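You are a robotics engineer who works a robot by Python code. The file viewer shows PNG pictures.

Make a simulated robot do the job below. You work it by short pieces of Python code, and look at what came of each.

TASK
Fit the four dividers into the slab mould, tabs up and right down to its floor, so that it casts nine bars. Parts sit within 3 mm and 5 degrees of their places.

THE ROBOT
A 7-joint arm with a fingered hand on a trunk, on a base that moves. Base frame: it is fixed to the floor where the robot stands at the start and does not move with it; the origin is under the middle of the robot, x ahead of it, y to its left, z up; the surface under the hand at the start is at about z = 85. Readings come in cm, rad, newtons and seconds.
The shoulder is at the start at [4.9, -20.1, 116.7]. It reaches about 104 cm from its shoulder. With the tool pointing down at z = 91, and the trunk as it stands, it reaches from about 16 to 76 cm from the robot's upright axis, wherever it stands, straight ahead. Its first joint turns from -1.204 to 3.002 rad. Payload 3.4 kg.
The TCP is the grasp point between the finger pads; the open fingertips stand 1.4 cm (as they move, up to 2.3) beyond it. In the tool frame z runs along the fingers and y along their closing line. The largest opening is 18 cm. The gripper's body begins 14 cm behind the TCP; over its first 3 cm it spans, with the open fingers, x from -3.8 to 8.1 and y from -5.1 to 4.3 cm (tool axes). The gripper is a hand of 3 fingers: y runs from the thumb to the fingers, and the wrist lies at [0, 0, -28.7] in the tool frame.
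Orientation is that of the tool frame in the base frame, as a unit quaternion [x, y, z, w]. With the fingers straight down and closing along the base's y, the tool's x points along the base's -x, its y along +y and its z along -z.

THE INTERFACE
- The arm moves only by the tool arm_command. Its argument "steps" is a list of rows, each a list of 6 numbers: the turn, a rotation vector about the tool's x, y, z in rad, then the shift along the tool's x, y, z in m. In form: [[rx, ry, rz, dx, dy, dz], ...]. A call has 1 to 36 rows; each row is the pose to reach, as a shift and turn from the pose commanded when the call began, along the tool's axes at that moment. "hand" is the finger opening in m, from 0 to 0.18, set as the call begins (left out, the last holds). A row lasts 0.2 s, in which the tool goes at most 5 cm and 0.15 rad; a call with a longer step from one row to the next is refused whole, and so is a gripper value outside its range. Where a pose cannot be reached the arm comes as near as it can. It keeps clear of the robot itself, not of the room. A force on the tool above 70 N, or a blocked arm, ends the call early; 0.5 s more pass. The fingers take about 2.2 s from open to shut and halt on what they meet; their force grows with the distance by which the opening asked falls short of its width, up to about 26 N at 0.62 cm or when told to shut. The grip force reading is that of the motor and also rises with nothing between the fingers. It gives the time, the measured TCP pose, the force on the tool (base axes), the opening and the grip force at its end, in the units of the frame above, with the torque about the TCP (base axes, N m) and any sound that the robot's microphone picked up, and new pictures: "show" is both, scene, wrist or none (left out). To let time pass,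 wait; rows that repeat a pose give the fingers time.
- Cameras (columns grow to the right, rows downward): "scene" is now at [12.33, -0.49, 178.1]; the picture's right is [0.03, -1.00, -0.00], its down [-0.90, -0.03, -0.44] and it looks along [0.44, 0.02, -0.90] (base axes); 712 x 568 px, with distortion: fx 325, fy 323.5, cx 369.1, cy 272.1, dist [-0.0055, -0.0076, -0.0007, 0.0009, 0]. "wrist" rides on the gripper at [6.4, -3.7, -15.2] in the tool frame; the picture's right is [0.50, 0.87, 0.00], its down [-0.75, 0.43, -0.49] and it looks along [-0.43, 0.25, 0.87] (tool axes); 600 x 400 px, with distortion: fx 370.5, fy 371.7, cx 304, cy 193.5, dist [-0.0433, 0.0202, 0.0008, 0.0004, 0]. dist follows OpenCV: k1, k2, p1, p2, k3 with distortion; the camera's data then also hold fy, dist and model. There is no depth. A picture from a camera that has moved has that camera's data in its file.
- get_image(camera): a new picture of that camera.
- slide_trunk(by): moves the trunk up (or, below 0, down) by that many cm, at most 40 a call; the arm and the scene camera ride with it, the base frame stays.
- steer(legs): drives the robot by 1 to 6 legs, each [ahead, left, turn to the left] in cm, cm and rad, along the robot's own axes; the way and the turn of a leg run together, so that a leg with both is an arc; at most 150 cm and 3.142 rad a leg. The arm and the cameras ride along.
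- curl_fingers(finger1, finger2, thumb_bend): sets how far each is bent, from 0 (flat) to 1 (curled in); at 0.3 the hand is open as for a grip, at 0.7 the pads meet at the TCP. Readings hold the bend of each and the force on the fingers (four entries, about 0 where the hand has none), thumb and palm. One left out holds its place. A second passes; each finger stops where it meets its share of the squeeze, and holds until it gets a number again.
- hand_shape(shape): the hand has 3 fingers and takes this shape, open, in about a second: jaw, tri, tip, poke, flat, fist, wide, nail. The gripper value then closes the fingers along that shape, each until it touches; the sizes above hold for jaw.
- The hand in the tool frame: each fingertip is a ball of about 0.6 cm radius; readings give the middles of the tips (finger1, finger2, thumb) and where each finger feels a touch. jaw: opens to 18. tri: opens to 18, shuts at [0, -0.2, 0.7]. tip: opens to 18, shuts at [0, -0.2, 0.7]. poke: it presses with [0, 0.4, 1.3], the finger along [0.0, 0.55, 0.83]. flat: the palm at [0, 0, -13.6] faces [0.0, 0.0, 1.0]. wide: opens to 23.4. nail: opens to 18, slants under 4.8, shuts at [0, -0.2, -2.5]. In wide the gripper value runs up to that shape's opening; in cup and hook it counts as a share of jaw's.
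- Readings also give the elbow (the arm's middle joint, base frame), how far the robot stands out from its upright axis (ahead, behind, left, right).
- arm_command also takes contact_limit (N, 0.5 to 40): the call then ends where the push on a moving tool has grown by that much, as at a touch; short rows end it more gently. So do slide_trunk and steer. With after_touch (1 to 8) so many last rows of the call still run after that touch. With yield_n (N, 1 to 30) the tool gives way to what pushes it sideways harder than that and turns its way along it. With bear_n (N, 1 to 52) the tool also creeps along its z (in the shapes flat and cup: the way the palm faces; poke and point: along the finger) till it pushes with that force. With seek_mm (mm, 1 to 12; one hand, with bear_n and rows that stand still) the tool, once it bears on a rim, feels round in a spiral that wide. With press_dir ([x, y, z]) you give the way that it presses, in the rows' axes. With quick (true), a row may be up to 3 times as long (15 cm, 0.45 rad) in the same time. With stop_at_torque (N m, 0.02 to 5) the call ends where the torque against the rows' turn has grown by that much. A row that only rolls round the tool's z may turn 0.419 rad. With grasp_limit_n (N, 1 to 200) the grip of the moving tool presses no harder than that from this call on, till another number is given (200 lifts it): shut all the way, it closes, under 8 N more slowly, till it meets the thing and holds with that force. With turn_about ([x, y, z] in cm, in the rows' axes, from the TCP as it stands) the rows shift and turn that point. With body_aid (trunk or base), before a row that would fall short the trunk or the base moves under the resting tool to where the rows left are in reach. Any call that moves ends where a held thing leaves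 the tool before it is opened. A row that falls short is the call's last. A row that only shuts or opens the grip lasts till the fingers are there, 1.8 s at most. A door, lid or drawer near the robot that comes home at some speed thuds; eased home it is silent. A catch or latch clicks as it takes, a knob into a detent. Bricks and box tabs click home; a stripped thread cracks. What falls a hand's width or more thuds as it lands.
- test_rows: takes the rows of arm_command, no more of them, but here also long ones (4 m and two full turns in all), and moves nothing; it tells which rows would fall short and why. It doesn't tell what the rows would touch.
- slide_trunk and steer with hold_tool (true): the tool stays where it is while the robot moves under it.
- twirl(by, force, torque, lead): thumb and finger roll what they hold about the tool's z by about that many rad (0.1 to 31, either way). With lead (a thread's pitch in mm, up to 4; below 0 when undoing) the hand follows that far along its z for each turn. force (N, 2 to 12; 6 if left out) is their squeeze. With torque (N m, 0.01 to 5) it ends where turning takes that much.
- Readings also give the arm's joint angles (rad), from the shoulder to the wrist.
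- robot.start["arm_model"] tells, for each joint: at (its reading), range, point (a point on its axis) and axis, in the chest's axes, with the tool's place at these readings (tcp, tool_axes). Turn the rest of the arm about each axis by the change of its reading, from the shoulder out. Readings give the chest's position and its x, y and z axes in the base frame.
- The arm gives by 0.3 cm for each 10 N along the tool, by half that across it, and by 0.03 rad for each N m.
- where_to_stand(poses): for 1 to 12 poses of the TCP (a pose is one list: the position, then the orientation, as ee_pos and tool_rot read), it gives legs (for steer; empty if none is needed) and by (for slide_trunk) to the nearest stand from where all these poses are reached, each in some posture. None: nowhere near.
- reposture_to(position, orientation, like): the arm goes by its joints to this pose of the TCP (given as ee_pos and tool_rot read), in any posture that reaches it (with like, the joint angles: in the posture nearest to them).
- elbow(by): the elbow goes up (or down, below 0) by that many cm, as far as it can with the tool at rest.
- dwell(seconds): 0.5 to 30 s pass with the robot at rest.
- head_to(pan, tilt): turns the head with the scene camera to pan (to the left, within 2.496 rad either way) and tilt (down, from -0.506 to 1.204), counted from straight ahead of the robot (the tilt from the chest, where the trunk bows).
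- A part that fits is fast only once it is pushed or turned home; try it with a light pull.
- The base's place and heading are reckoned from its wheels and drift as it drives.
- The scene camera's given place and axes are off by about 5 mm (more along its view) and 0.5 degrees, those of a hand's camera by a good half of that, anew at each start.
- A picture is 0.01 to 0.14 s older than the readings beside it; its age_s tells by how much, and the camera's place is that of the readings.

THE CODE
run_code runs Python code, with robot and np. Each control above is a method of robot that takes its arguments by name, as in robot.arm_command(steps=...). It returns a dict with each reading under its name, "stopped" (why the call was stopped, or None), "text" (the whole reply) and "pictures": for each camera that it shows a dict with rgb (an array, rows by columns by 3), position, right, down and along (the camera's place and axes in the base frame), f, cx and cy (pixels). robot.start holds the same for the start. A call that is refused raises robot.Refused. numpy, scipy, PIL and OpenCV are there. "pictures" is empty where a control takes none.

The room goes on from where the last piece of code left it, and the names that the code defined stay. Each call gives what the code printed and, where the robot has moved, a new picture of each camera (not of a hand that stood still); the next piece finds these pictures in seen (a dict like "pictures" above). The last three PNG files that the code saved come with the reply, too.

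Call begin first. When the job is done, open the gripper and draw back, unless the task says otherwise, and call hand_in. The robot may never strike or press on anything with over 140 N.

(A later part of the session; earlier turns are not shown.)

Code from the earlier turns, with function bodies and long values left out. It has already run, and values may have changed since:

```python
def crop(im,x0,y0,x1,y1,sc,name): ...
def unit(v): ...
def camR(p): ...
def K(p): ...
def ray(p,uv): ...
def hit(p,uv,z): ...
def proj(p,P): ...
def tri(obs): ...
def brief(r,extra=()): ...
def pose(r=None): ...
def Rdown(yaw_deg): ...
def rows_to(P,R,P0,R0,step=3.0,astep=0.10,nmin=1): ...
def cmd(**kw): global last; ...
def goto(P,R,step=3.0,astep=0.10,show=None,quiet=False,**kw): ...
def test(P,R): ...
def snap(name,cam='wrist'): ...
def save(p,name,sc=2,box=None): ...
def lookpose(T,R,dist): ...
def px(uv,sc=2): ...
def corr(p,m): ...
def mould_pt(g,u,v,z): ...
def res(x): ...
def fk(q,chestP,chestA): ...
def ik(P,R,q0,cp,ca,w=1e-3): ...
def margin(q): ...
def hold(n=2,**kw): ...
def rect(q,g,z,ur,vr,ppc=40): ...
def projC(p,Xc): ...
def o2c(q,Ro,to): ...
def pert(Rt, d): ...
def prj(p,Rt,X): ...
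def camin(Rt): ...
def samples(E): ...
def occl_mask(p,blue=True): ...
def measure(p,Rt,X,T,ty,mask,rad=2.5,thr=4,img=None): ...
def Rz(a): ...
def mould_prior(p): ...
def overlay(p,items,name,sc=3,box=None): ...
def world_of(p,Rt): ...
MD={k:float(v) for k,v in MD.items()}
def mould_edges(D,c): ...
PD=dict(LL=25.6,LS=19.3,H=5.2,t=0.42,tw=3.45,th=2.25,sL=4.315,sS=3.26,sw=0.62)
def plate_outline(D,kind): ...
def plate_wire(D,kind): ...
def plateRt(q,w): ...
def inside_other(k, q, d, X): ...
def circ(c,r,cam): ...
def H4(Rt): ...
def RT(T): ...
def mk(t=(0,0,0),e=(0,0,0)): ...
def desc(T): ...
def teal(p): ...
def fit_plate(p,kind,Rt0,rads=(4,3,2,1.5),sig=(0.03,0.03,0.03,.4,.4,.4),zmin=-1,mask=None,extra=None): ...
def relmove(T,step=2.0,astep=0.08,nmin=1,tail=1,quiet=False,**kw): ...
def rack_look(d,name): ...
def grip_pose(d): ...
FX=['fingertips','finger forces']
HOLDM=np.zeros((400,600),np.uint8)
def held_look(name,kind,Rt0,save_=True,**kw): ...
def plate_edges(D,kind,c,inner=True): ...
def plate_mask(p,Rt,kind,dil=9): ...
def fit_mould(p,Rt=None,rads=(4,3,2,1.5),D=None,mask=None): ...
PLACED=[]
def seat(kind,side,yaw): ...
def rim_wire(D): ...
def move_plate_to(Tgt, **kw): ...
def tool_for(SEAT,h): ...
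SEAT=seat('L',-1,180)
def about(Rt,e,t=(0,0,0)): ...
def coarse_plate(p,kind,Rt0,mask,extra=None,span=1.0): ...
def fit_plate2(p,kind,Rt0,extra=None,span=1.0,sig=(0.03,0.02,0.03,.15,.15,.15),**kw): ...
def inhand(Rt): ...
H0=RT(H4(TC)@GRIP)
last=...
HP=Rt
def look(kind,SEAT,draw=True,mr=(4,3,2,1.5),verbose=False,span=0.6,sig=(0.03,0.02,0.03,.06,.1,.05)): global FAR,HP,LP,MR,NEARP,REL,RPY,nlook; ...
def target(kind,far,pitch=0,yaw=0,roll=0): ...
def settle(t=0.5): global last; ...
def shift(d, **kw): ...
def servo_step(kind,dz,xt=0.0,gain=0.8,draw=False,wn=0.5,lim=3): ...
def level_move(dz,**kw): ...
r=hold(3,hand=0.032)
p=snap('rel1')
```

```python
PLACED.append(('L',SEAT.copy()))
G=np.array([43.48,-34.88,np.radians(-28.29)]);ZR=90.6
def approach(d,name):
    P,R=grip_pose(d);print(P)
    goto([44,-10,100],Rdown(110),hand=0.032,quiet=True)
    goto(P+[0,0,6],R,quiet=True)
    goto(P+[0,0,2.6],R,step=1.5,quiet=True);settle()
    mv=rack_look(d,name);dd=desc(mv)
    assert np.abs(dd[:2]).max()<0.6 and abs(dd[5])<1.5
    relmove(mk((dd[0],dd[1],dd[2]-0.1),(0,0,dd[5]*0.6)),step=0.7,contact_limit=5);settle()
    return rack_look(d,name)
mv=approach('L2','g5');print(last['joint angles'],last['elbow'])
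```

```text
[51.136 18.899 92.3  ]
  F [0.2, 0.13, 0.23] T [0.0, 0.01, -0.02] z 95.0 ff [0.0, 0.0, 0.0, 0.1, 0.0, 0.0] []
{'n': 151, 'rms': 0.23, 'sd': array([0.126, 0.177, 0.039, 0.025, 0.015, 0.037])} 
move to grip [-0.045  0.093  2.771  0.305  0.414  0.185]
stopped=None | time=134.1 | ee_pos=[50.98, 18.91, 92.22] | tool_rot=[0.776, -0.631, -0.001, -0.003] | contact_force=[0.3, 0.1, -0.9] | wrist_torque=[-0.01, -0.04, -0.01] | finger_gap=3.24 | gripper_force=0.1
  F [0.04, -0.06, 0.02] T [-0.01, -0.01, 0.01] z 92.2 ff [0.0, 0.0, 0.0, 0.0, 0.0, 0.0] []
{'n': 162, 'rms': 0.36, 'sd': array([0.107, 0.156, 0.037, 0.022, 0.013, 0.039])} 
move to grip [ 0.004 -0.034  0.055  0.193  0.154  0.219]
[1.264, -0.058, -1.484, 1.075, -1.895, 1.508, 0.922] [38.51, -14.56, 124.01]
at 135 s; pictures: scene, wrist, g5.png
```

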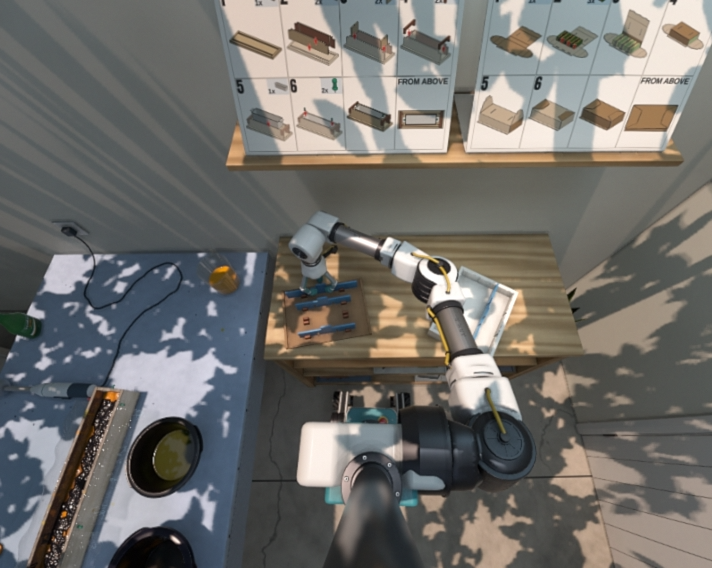

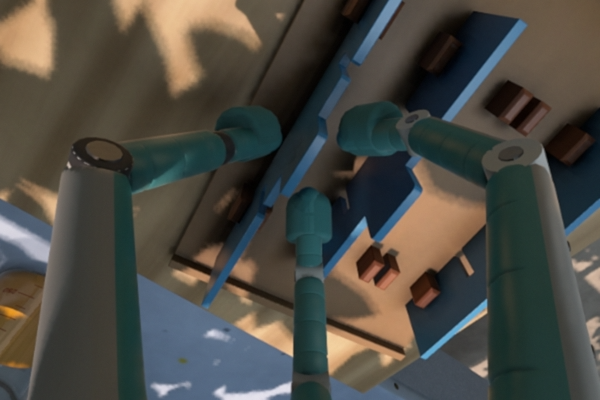

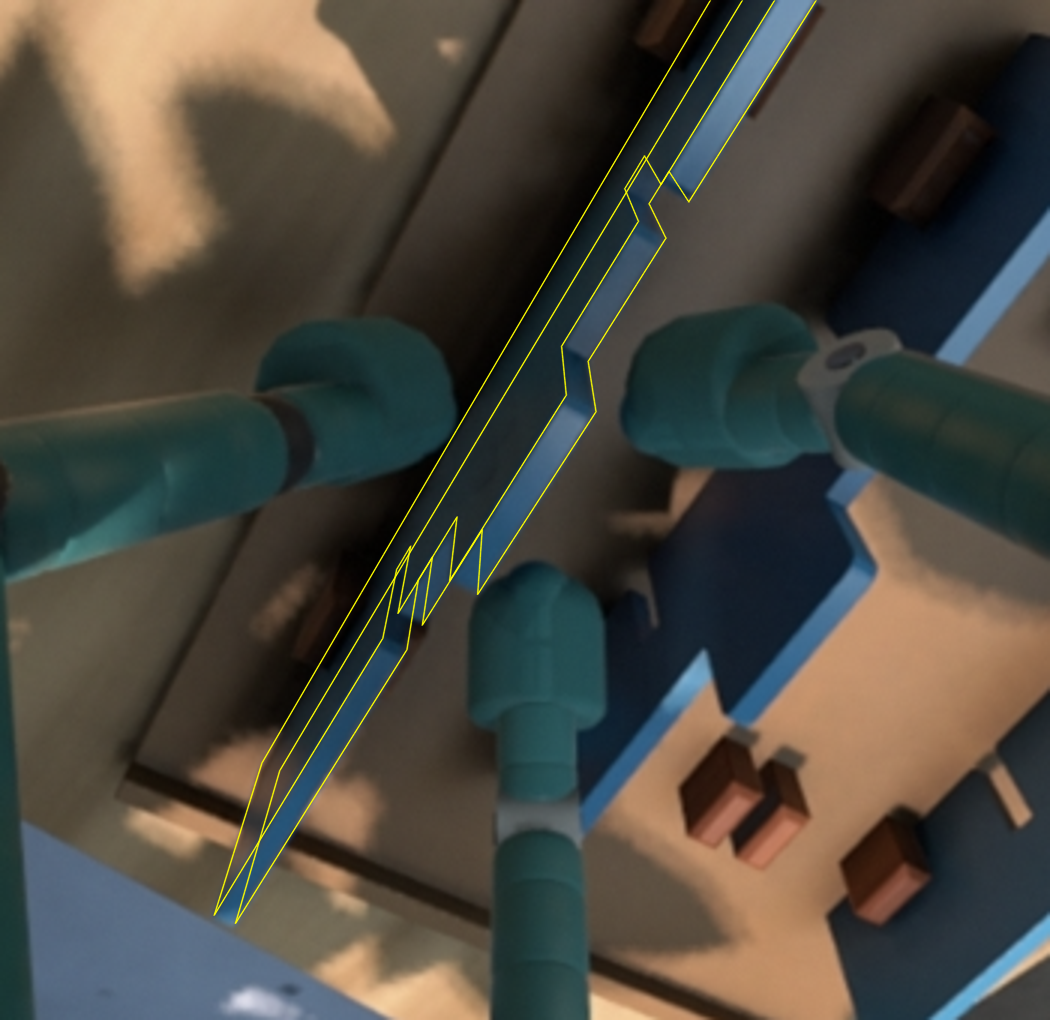

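```python
def grab(kind,name,lift=6.0):
    global HP,last
    r=hold(2,hand=0.012);r=hold(6,hand=0.0);brief(r,FX)
    r=relmove(mk((0,0,-2.0)),step=0.4,contact_limit=8)
    assert not r['stopped']
    relmove(mk((0,0,-lift)),step=1.0);settle(1.0)
    p=snap(name);p['fmask']=HOLDM;HP,inf=fit_plate2(p,kind,H0);print(inhand(HP),inf)
    overlay(p,[(HP,plate_wire(PD,kind),(255,255,0))],name+'.png',3,(130,0,480,340))
grab('L','g6')
```

```text
stopped=None | time=138.1 | ee_pos=[50.96, 18.91, 92.18] | tool_rot=[0.776, -0.631, -0.001, -0.003] | contact_force=[0.2, -0.2, 0.4] | wrist_torque=[-0.01, 0.0, -0.02] | finger_gap=1.19 | gripper_force=26.2 | fingertips=[[0.42, 0.45, 0.46], [-0.29, 0.38, 0.49], [0.06, -0.76, 0.52]] | finger forces=[0.1, 0.1, 0.0, 0.0, 23.8, 0.1]
stopped=None | time=139.5 | ee_pos=[50.91, 18.84, 94.39] | tool_rot=[0.776, -0.631, -0.001, -0.003] | contact_force=[-0.5, -0.8, -0.9] | wrist_torque=[-0.03, -0.03, 0.01] | finger_gap=1.19 | gripper_force=25.6
stopped=None | time=141.3 | ee_pos=[50.91, 18.82, 100.37] | tool_rot=[0.776, -0.631, 0.001, 0.001] | contact_force=[-1.0, 0.3, -0.6] | wrist_torque=[0.0, -0.01, -0.02] | finger_gap=1.19 | gripper_force=26.2
  F [0.15, -0.22, -0.6] T [-0.03, 0.02, -0.01] z 100.39 ff [0.0, 0.1, 0.1, 0.0, 23.7, 0.0] []
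[ 0.012  0.099 -0.079  0.887  0.225  0.088] {'n': 213, 'rms': 0.29, 'sd': array([0.044, 0.086, 0.023, 0.015, 0.005, 0.023])}
at 142 s; pictures: scene, wrist, g6.png
```

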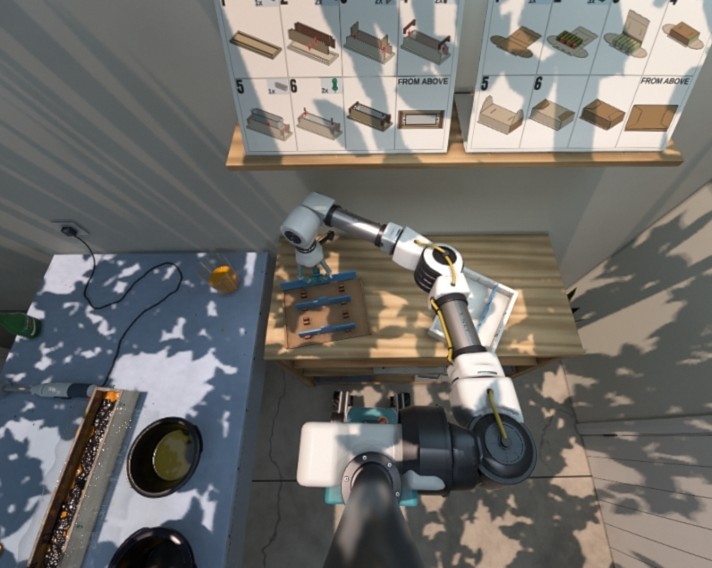

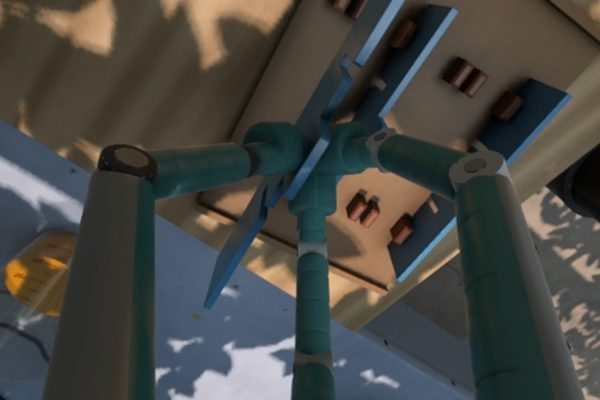

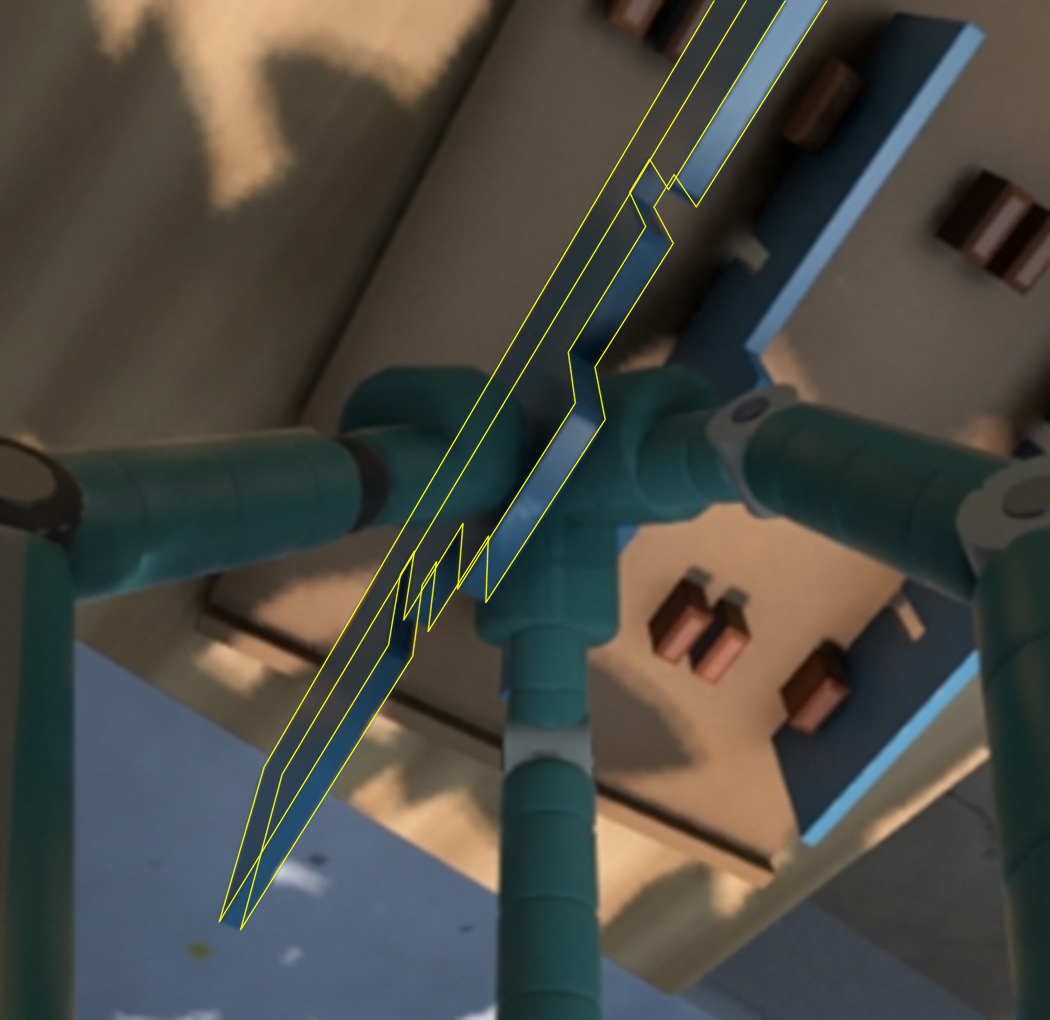

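```python
SEAT=seat('L',1,180)
P,R=tool_for(SEAT,MD['H']+3);print(P,R.as_quat())
goto([48,-3,101.3],Rdown(103),step=2)
goto([P[0],P[1],102.3],R,step=2,astep=0.06)
goto(P,R,step=1);settle(1)
look('L',SEAT,span=1.0,verbose=True);
```

```text
[ 44.933 -32.158 100.519] [ 0.97  -0.244 -0.004  0.007]
stopped=None | time=145.2 | ee_pos=[47.71, -3.12, 100.86] | tool_rot=[0.782, -0.623, -0.003, -0.001] | contact_force=[-0.1, -1.0, -0.4] | wrist_torque=[0.01, 0.03, 0.02] | finger_gap=1.18 | gripper_force=26.2
stopped=None | time=148.9 | ee_pos=[45.14, -32.24, 102.3] | tool_rot=[0.97, -0.244, -0.002, 0.006] | contact_force=[-0.3, -0.5, 0.2] | wrist_torque=[0.03, 0.03, 0.01] | finger_gap=1.18 | gripper_force=25.9
stopped=None | time=149.8 | ee_pos=[44.89, -32.28, 100.6] | tool_rot=[0.97, -0.244, -0.002, 0.007] | contact_force=[-0.7, 0.5, -0.4] | wrist_torque=[0.0, -0.01, -0.01] | finger_gap=1.18 | gripper_force=26.0
  F [0.22, -0.22, -0.54] T [0.01, 0.03, 0.0] z 100.58 ff [0.0, 0.0, 0.0, 0.0, 23.6, 0.0] []
plate {'n': 213, 'rms': 0.15, 'sd': array([0.042, 0.085, 0.022, 0.015, 0.005, 0.022])} 
mould {'n': 307, 'rms': 0.15, 'sd': array([0.058, 0.062, 0.046, 0.011, 0.006, 0.005])} [ 43.486 -34.926  90.639] [-28.389   0.244   0.293]
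  hand [ 0.01  0.09 -0.05  0.99 -0.03 -0.11] | far [ 0.01 -0.19  3.03] near [ 0.01 -0.31  3.16] rpy [0.1  0.28 0.27] | rms 0.15 0.15 mould [ 43.49 -34.93  90.64] -28.39
at 151 s; pictures: scene, wrist, look.png, zoom.png
```

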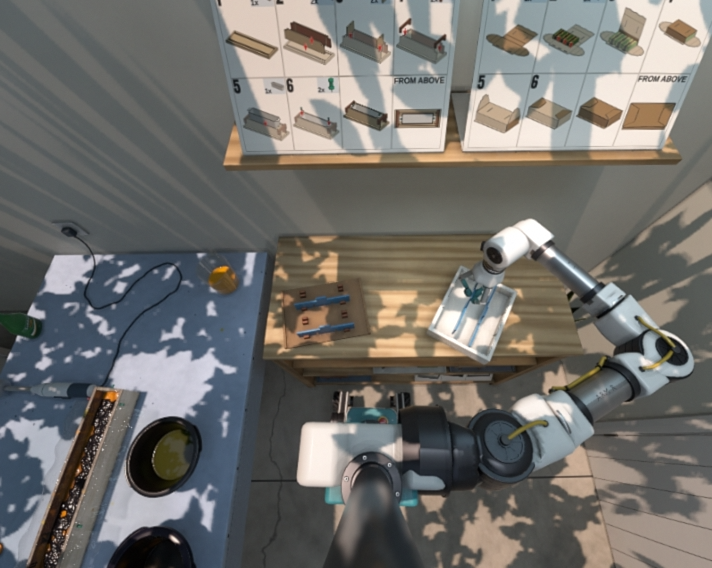

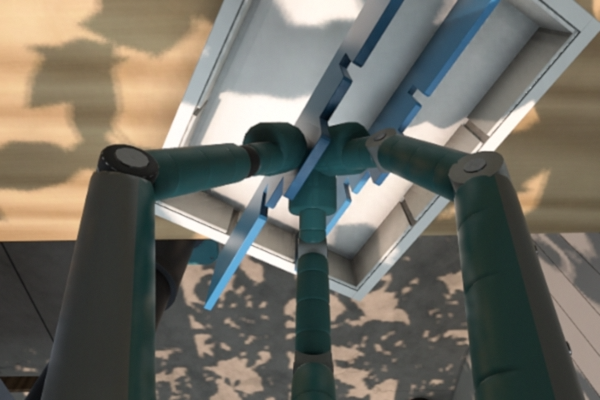

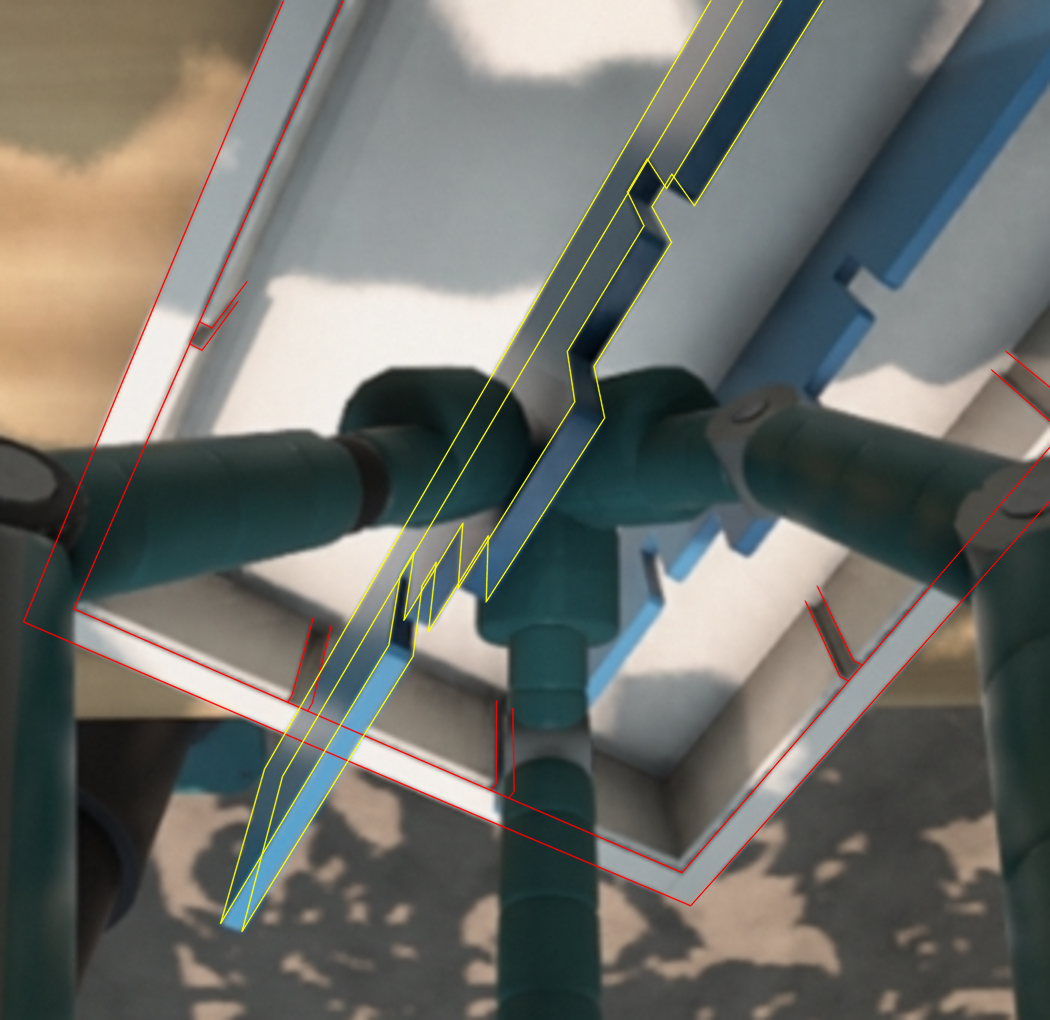

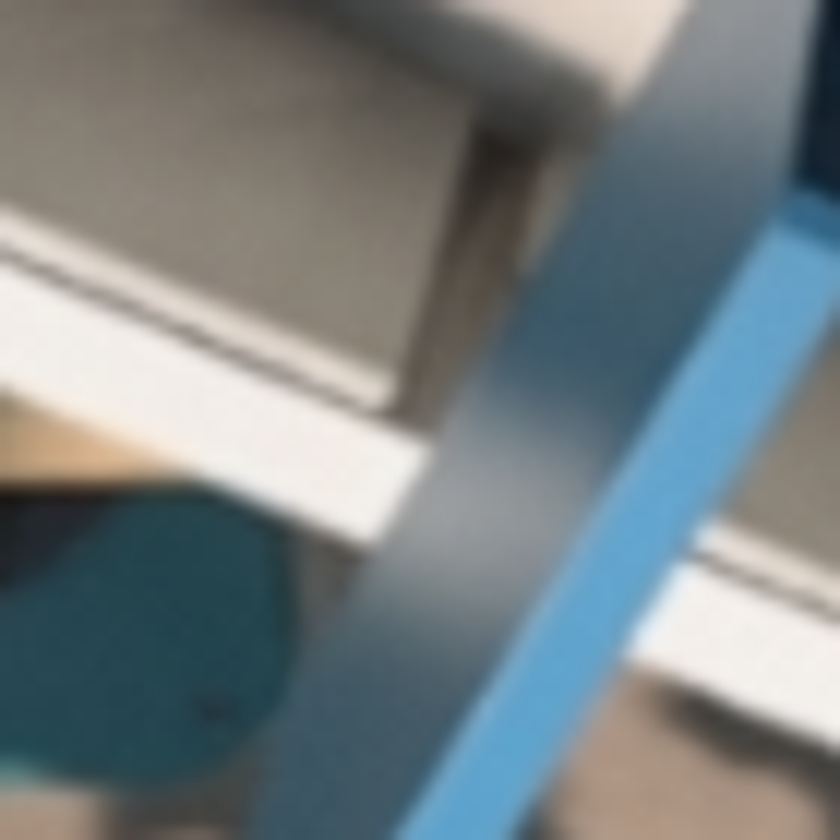

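```python
def hover(kind,pitch,h=0.6,xt=-0.05,n=5):
    move_plate_to(target(kind,(xt,0,h),pitch),step=0.7,quiet=True);settle();look(kind,SEAT,draw=False)
    for i in range(n):
        if abs(RPY[2])<0.17: break
        dy=-np.sign(RPY[2])*min(0.15,abs(RPY[2])) if abs(RPY[2])<0.6 else -RPY[2]*0.7
        relmove(mk(e=(0,0,-dy)),quiet=True);robot.dwell(seconds=0.5);print('yaw cmd',dy);look(kind,SEAT,draw=False)
hover('L',1.1)
overlay(LP,[(MR,rim_wire(MD),(255,0,0)),(HP,plate_wire(PD,'L'),(255,255,0))],'look.png',2)
```

```text
move [-0.055  0.216  2.252  0.096  0.814  0.288]
  F [0.44, -0.27, -0.76] T [0.01, -0.02, 0.01] z 98.52 ff [0.0, 0.0, 0.0, 0.0, 23.8, 0.0] []
  hand [ 0.01  0.1  -0.03  1.05  0.01 -0.13] | far [ 0.14 -0.01  0.74] near [ 0.14 -0.1   1.08] rpy [0.15 0.77 0.2 ] | rms 0.16 0.15 mould [ 43.52 -35.    90.63] -28.39
yaw cmd -0.15
  hand [ 0.01  0.1  -0.03  1.06 -0.03 -0.12] | far [ 0.06 -0.16  0.7 ] near [ 0.06 -0.02  1.  ] rpy [ 0.14  0.66 -0.3 ] | rms 0.18 0.15 mould [ 43.39 -35.05  90.74] -28.33
yaw cmd 0.15
  hand [ 0.    0.1  -0.02  1.08 -0.04 -0.11] | far [ 0.03 -0.14  0.75] near [0.03 0.01 1.03] rpy [ 0.07  0.61 -0.34] | rms 0.17 0.14 mould [ 43.39 -35.04  90.74] -28.29
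yaw cmd 0.15
  hand [ 0.01  0.1  -0.03  1.07 -0.01 -0.12] | far [ 0.03 -0.    0.74] near [ 0.03 -0.11  1.03] rpy [0.15 0.65 0.23] | rms 0.16 0.15 mould [ 43.49 -35.07  90.49] -28.35
yaw cmd -0.15
  hand [ 0.01  0.1  -0.03  1.04 -0.02 -0.13] | far [0.03 0.   0.73] near [ 0.03 -0.1   1.01] rpy [0.17 0.62 0.22] | rms 0.15 0.15 mould [ 43.49 -35.07  90.49] -28.33
yaw cmd -0.15
  hand [ 0.01  0.1  -0.03  1.06 -0.09 -0.1 ] | far [ 0.06 -0.05  0.76] near [0.07 0.09 0.95] rpy [ 0.07  0.44 -0.33] | rms 0.24 0.15 mould [ 43.52 -34.91  90.61] -28.34
at 158 s; pictures: scene, wrist, look.png
```

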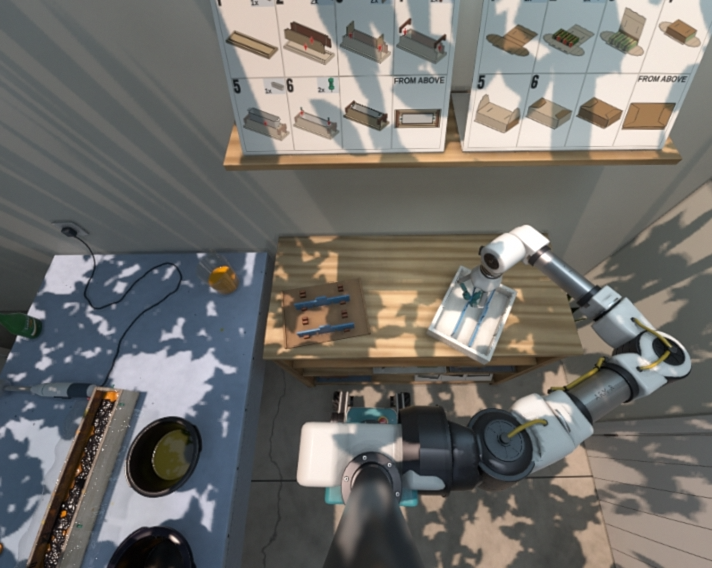

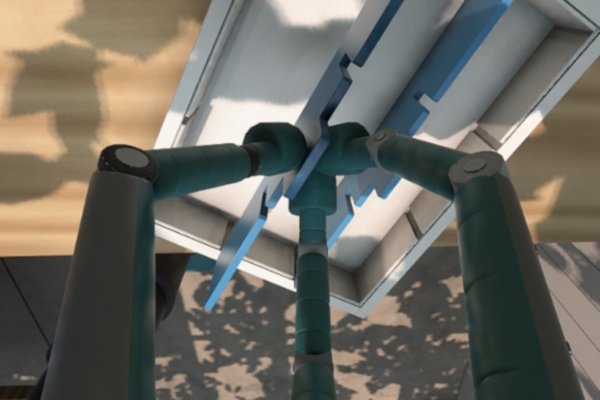

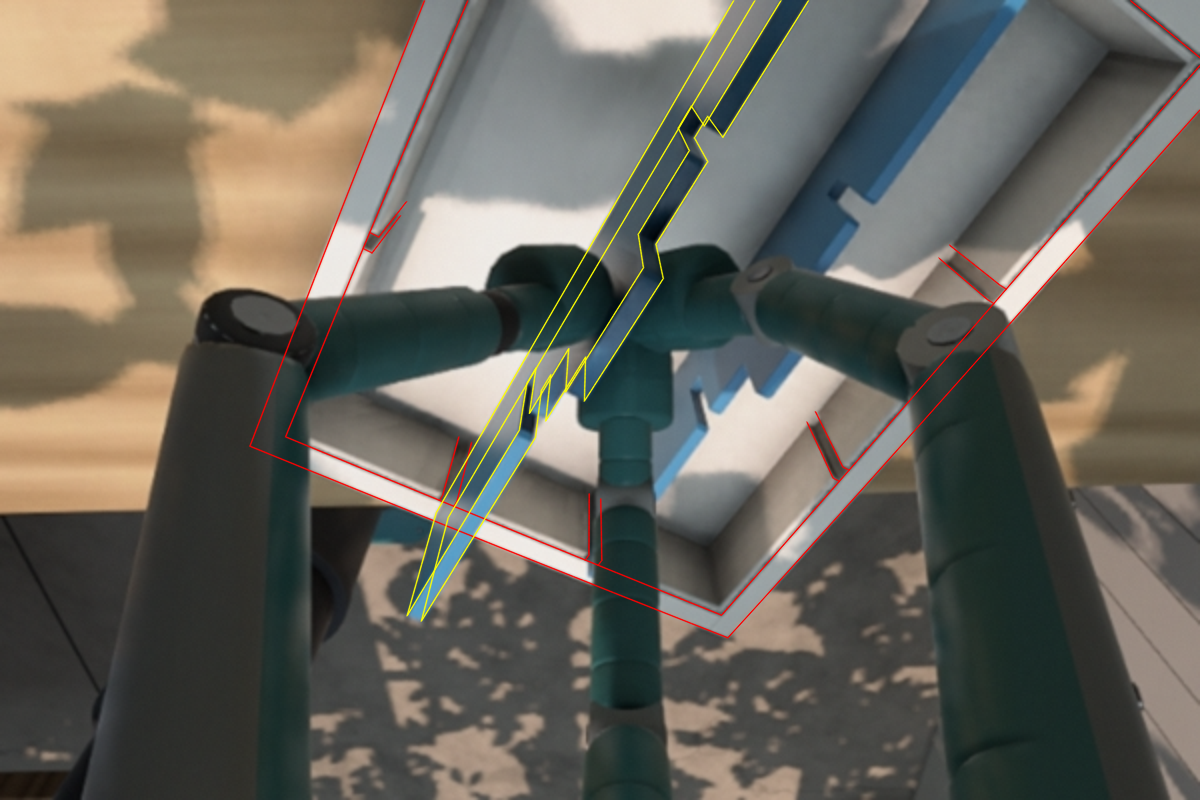

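```python
relmove(mk(e=(0,0.7,-0.3)),quiet=True);settle();look('L',SEAT,draw=False)
def dip(kind,zs,xt=-0.05,wn=0.0,tol=0.07,maxit=9):
    zs=list(zs)
    for it in range(maxit):
        if not zs: break
        e=FAR[:2]*(1-wn)+NEARP[:2]*wn-[xt,0]
        dz=zs[0]-FAR[2]
        if FAR[2]<0.3 and FAR[2]>-0.1 and (abs(e[1])>tol or abs(e[0])>0.08): dz=0
        else: zs.pop(0)
        if servo_step(kind,dz,xt=xt,gain=0.7,wn=wn,draw=not zs): return False
    return not zs
print(dip('L',[0.25,0.08,-0.15]))
```

```text
F [-0.54, 0.0, -0.63] T [0.0, -0.02, 0.0] z 98.51 ff [0.0, 0.1, 0.0, 0.0, 23.7, 0.1] []
  hand [ 0.01  0.1  -0.03  1.07 -0.06 -0.12] | far [0.02 0.02 0.56] near [ 0.03 -0.07  1.24] rpy [-0.03  1.52  0.2 ] | rms 0.15 0.14 mould [ 43.48 -34.94  90.59] -28.33
shift [-0.05 -0.02 -0.31]
  F [0.14, -0.15, -0.84] T [0.02, 0.0, 0.01] z 98.19 ff [0.1, 0.1, 0.0, 0.0, 23.6, 0.1] []
  hand [ 0.01  0.1  -0.03  1.07 -0.09 -0.12] | far [-0.07 -0.08  0.22] near [-0.06 -0.17  0.89] rpy [-0.02  1.48  0.2 ] | rms 0.15 0.14 mould [ 43.48 -34.9   90.63] -28.43
shift [0.01 0.06 0.  ]
  F [0.08, 0.21, -0.42] T [-0.02, -0.02, 0.01] z 98.24 ff [0.0, 0.0, 0.0, 0.0, 23.7, 0.0] []
  hand [ 0.01  0.1  -0.03  1.07 -0.08 -0.12] | far [-0.09 -0.06  0.27] near [-0.08 -0.14  0.94] rpy [-0.01  1.49  0.18] | rms 0.16 0.14 mould [ 43.48 -34.89  90.63] -28.42
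shift [ 0.03  0.04 -0.19]
  F [0.23, 0.0, -0.68] T [0.02, -0.05, -0.02] z 98.21 ff [0.0, 0.0, 0.1, 0.0, 23.7, 0.0] []
  hand [ 0.01  0.1  -0.03  1.06 -0.09 -0.13] | far [-0.06  0.11  0.1 ] near [-0.05  0.01  0.78] rpy [0.02 1.51 0.22] | rms 0.15 0.14 mould [ 43.26 -34.96  90.65] -28.37
shift [ 0.01 -0.08  0.  ]
  F [0.04, 0.3, -0.94] T [0.02, 0.0, -0.01] z 97.97 ff [0.0, 0.1, 0.1, 0.0, 23.7, 0.0] []
  hand [ 0.01  0.1  -0.04  1.08 -0.12 -0.11] | far [-0.12 -0.02  0.06] near [-0.12 -0.11  0.71] rpy [-0.03  1.44  0.18] | rms 0.19 0.14 mould [ 43.47 -34.91  90.61] -28.38
shift [ 0.05  0.02 -0.21]
  F [-0.07, 0.29, -0.6] T [0.04, 0.0, -0.01] z 97.81 ff [0.0, 0.1, 0.1, 0.2, 23.8, 0.1] []
  hand [ 0.01  0.1  -0.04  1.06 -0.13 -0.12] | far [ 0.06 -0.01 -0.16] near [ 0.07 -0.11  0.5 ] rpy [0.02 1.45 0.22] | rms 0.16 0.14 mould [ 43.47 -34.91  90.56] -28.42
True
at 165 s; pictures: scene, wrist, look.png, zoom.png
```

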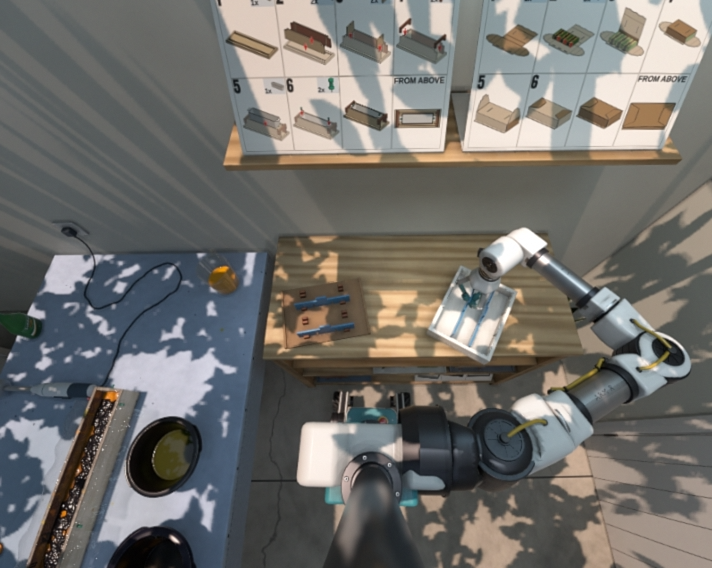

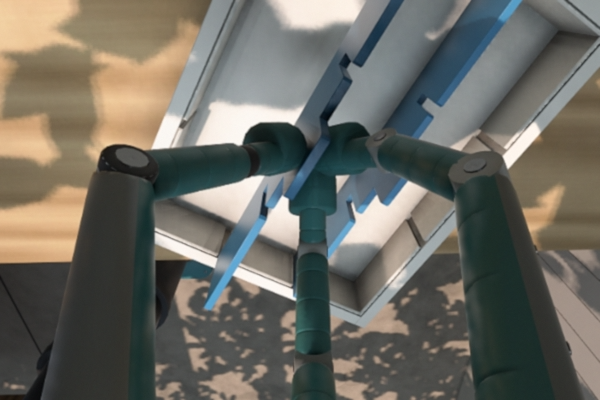

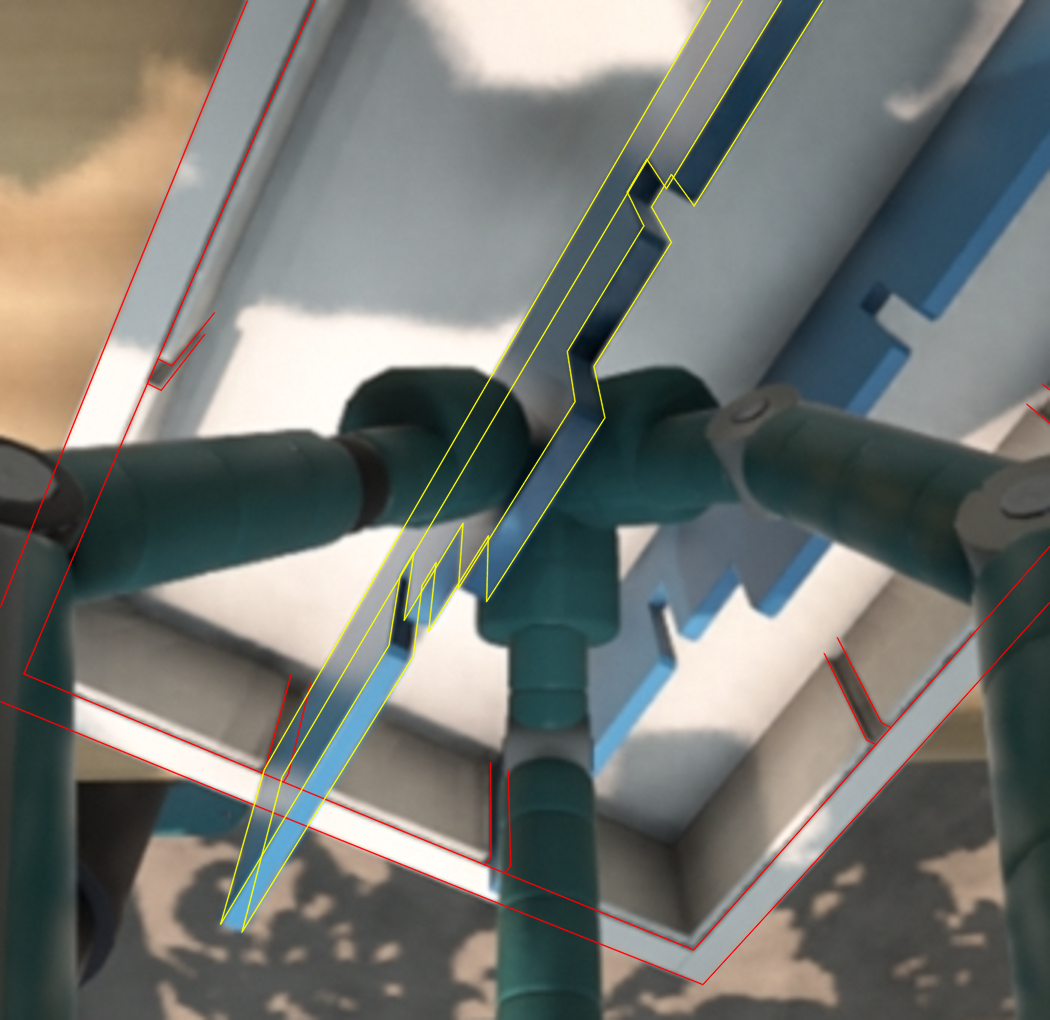

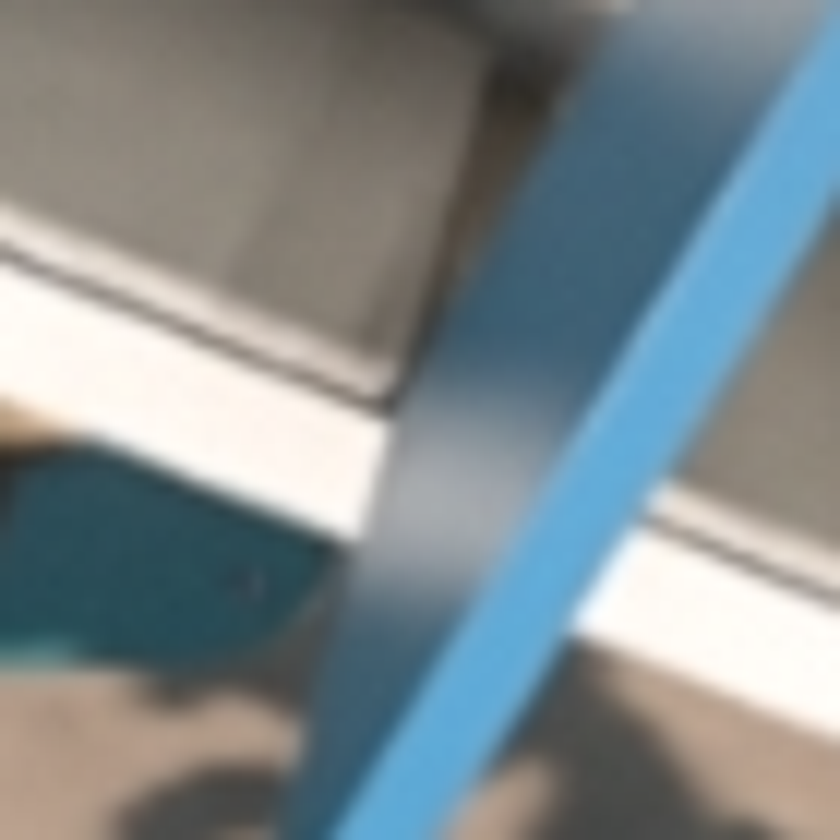

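```python
def second_end(kind,goal=-0.35,xt=0.0,maxit=12):
    h0=inhand(HP)
    for it in range(maxit):
        if NEARP[2]<goal: return True
        ok=abs(NEARP[1])<0.085 and abs(NEARP[0]-xt)<0.07
        dz=-0.17 if (ok or NEARP[2]>0.3 or NEARP[2]<-0.12) else -0.02
        if servo_step(kind,dz,xt=xt,gain=0.55,wn=0.7): return False
        if np.abs(inhand(HP)-h0)[3:5].max()>0.7 or last['mean force'][2]>0.6: print('touch?');return False
    return False
print(second_end('L'));look('L',SEAT);
```

```text
shift [-0.04  0.04 -0.17]
  F [-0.21, -0.04, -0.67] T [0.0, -0.01, 0.01] z 97.58 ff [0.0, 0.0, 0.1, 0.1, 23.7, 0.0] []
  hand [ 0.01  0.1  -0.03  1.08 -0.11 -0.12] | far [ 0.13  0.07 -0.37] near [ 0.14 -0.03  0.3 ] rpy [0.01 1.5  0.23] | rms 0.16 0.14 mould [ 43.54 -34.98  90.63] -28.42
shift [-0.07  0.   -0.17]
  F [-0.4, -0.03, -0.66] T [-0.01, 0.02, 0.03] z 97.52 ff [0.0, 0.2, 0.0, 0.1, 23.8, 0.0] []
  hand [ 0.01  0.1  -0.03  1.07 -0.09 -0.13] | far [-0.08 -0.01 -0.54] near [-0.07 -0.11  0.13] rpy [0.02 1.49 0.22] | rms 0.17 0.14 mould [ 43.5  -34.95  90.59] -28.45
shift [ 0.04  0.05 -0.02]
  F [0.35, -0.08, -1.2] T [0.01, -0.01, 0.03] z 97.38 ff [0.0, 0.0, 0.0, 0.0, 23.8, 0.0] []
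  hand [ 0.01  0.1  -0.03  1.09 -0.08 -0.07] | far [-0.13  0.08 -0.59] near [-0.13  0.01  0.08] rpy [-0.01  1.5   0.15] | rms 0.15 0.15 mould [ 43.48 -34.9   90.54] -28.33
shift [ 0.07 -0.02 -0.02]
  F [0.03, 0.1, -0.64] T [0.0, 0.01, -0.02] z 97.52 ff [0.0, 0.1, 0.1, 0.0, 23.7, 0.0] []
  hand [ 0.01  0.1  -0.03  1.08 -0.1  -0.12] | far [-0.02  0.08 -0.54] near [-0.01 -0.01  0.12] rpy [-0.03  1.47  0.2 ] | rms 0.16 0.15 mould [ 43.49 -34.86  90.72] -28.33
shift [ 0.01 -0.01 -0.17]
  F [-0.11, 0.07, -0.46] T [-0.01, 0.0, -0.02] z 97.46 ff [0.0, 0.0, 0.1, 0.0, 23.7, 0.0] []
  hand [ 0.01  0.1  -0.03  1.14 -0.13  0.17] | far [ 0.07  0.08 -0.6 ] near [0.07 0.1  0.07] rpy [-0.07  1.48 -0.06] | rms 0.19 0.15 mould [ 43.39 -34.98  90.66] -28.37
shift [-0.04 -0.05 -0.02]
  F [0.05, -0.01, -0.51] T [0.0, -0.02, 0.0] z 97.22 ff [0.0, 0.0, 0.1, 0.0, 23.6, 0.1] []
  hand [ 0.01  0.1  -0.03  1.12 -0.14  0.03] | far [-0.04  0.08 -0.65] near [-0.03  0.05 -0.  ] rpy [-0.05  1.45  0.06] | rms 0.16 0.15 mould [ 43.58 -34.89  90.71] -28.37
shift [ 0.02 -0.03 -0.17]
  F [0.0, 0.26, -0.33] T [0.02, -0.02, 0.02] z 97.03 ff [0.0, 0.1, 0.0, 0.1, 23.7, 0.0] []
  hand [ 0.01  0.1  -0.04  1.07 -0.13 -0.13] | far [-0.01  0.05 -0.91] near [-0.   -0.06 -0.25] rpy [0.01 1.46 0.23] | rms 0.16 0.15 mould [ 43.48 -34.86  90.59] -28.36
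shift [ 0.    0.01 -0.17]
  F [0.14, -0.14, -0.8] T [-0.01, 0.01, -0.01] z 96.9 ff [0.0, 0.0, 0.0, 0.0, 23.7, 0.1] []
  hand [ 0.01  0.1  -0.04  1.07 -0.06 -0.15] | far [-0.04  0.07 -1.07] near [-0.03 -0.02 -0.41] rpy [-0.04  1.47  0.2 ] | rms 0.15 0.15 mould [ 43.38 -34.96  90.64] -28.37
True
  hand [ 0.01  0.1  -0.03  1.07 -0.07 -0.15] | far [-0.04  0.07 -1.07] near [-0.03 -0.02 -0.41] rpy [-0.04  1.47  0.2 ] | rms 0.15 0.15 mould [ 43.38 -34.96  90.64] -28.37
at 174 s; pictures: scene, wrist, look.png, zoom.png
```

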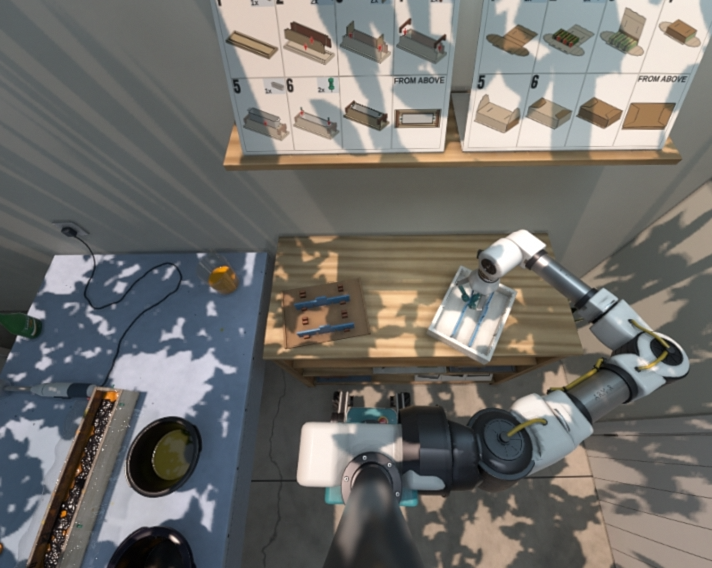

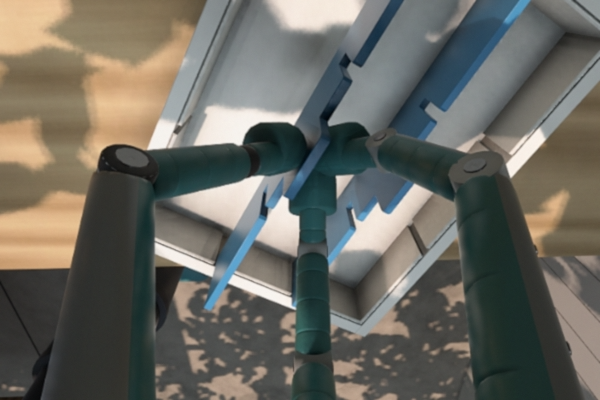

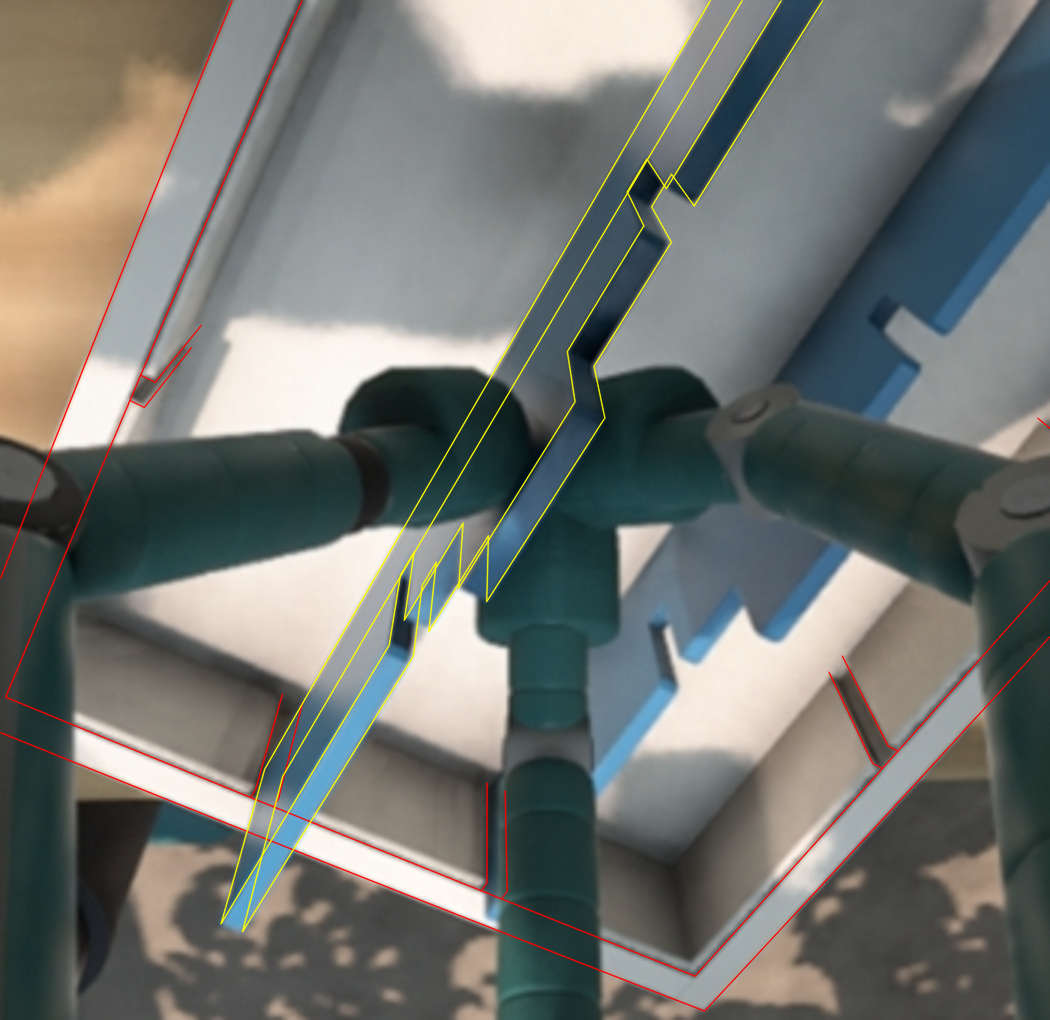

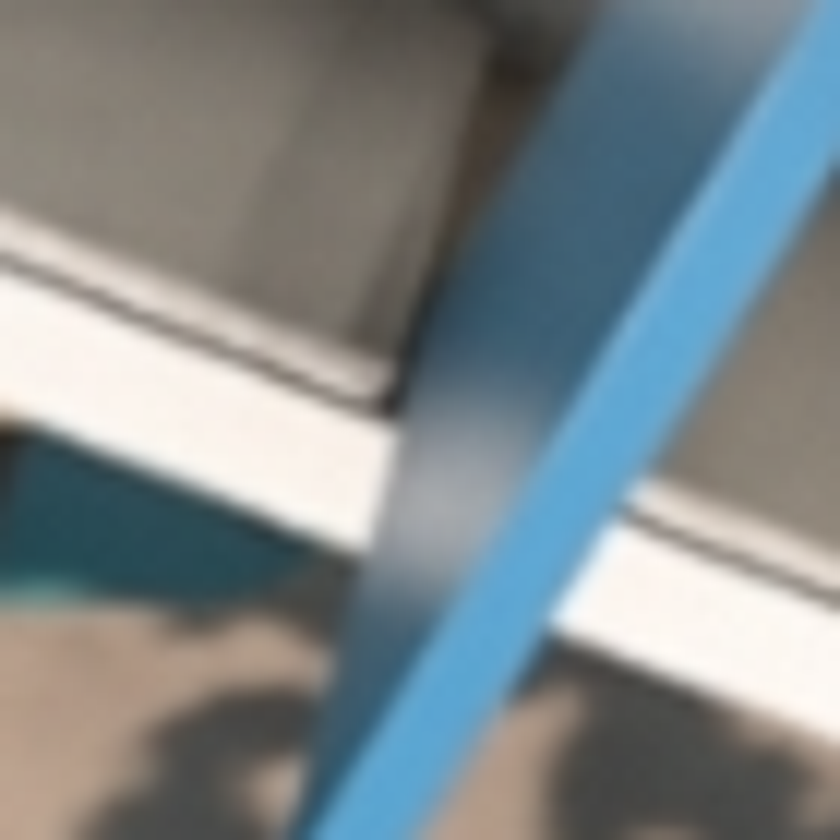

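```python
level_move(-0.3,contact_limit=3);print(last['stopped']);settle();look('L',SEAT,draw=False)
ok=True
for i in range(3):
    if servo_step('L',-0.8,gain=0.5): ok=False;break
if ok:
    r=shift((0,0,-1.3),contact_limit=4,step=0.1);print(r['stopped']);settle();look('L',SEAT,draw=False)
    r=hold(8,bear_n=5);brief(r,['mean force'])
look('L',SEAT);
```

```text
move [ 0.138 -0.028  0.301 -0.004 -1.468 -0.026]
None
  F [0.26, 0.1, -0.12] T [-0.04, -0.02, -0.01] z 96.61 ff [0.0, 0.1, 0.0, 0.1, 23.7, 0.0] []
  hand [ 0.01  0.09 -0.1   1.    0.61  0.47] | far [-0.08 -0.1  -1.08] near [-0.08  0.08 -0.8 ] rpy [ 0.19  0.62 -0.41] | rms 0.27 0.14 mould [ 43.45 -34.99  90.56] -28.34
shift [ 0.04  0.   -0.8 ]
  F [-0.25, -0.13, -0.08] T [0.0, -0.04, 0.01] z 95.7 ff [0.0, 0.0, 0.0, 0.0, 23.7, 0.0] []
  hand [-0.01  0.1  -0.1   1.13  3.39  0.77] | far [-0.26 -0.22 -2.56] near [-0.21  0.09 -1.01] rpy [ 0.    3.45 -0.68] | rms 0.33 0.14 mould [ 43.49 -35.03  90.54] -28.35
shift [ 0.12  0.03 -0.8 ]
STOP stopped in row 4: the force on the tool changed by as much as was asked; the commanded pose now lies on the row's line, as far along as the tool got
  F [0.22, -0.04, -0.39] T [-0.05, -0.05, 0.0] z 95.44 ff [0.0, 0.0, 0.0, 0.0, 23.9, 0.1] []
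  hand [-0.01  0.11 -0.06  1.21  3.97  0.87] | far [-0.27 -0.15 -3.13] near [-0.21  0.22 -1.33] rpy [-0.14  4.01 -0.82] | rms 0.31 0.14 mould [ 43.32 -34.97  90.68] -28.32
  hand [-0.02  0.1  -0.08  1.17  5.5   0.53] | far [-0.45 -0.06 -3.44] near [-0.33  0.13 -0.95] rpy [-0.08  5.55 -0.44] | rms 0.32 0.14 mould [ 43.32 -34.98  90.68] -28.35
at 180 s; pictures: scene, wrist, look.png, zoom.png
```

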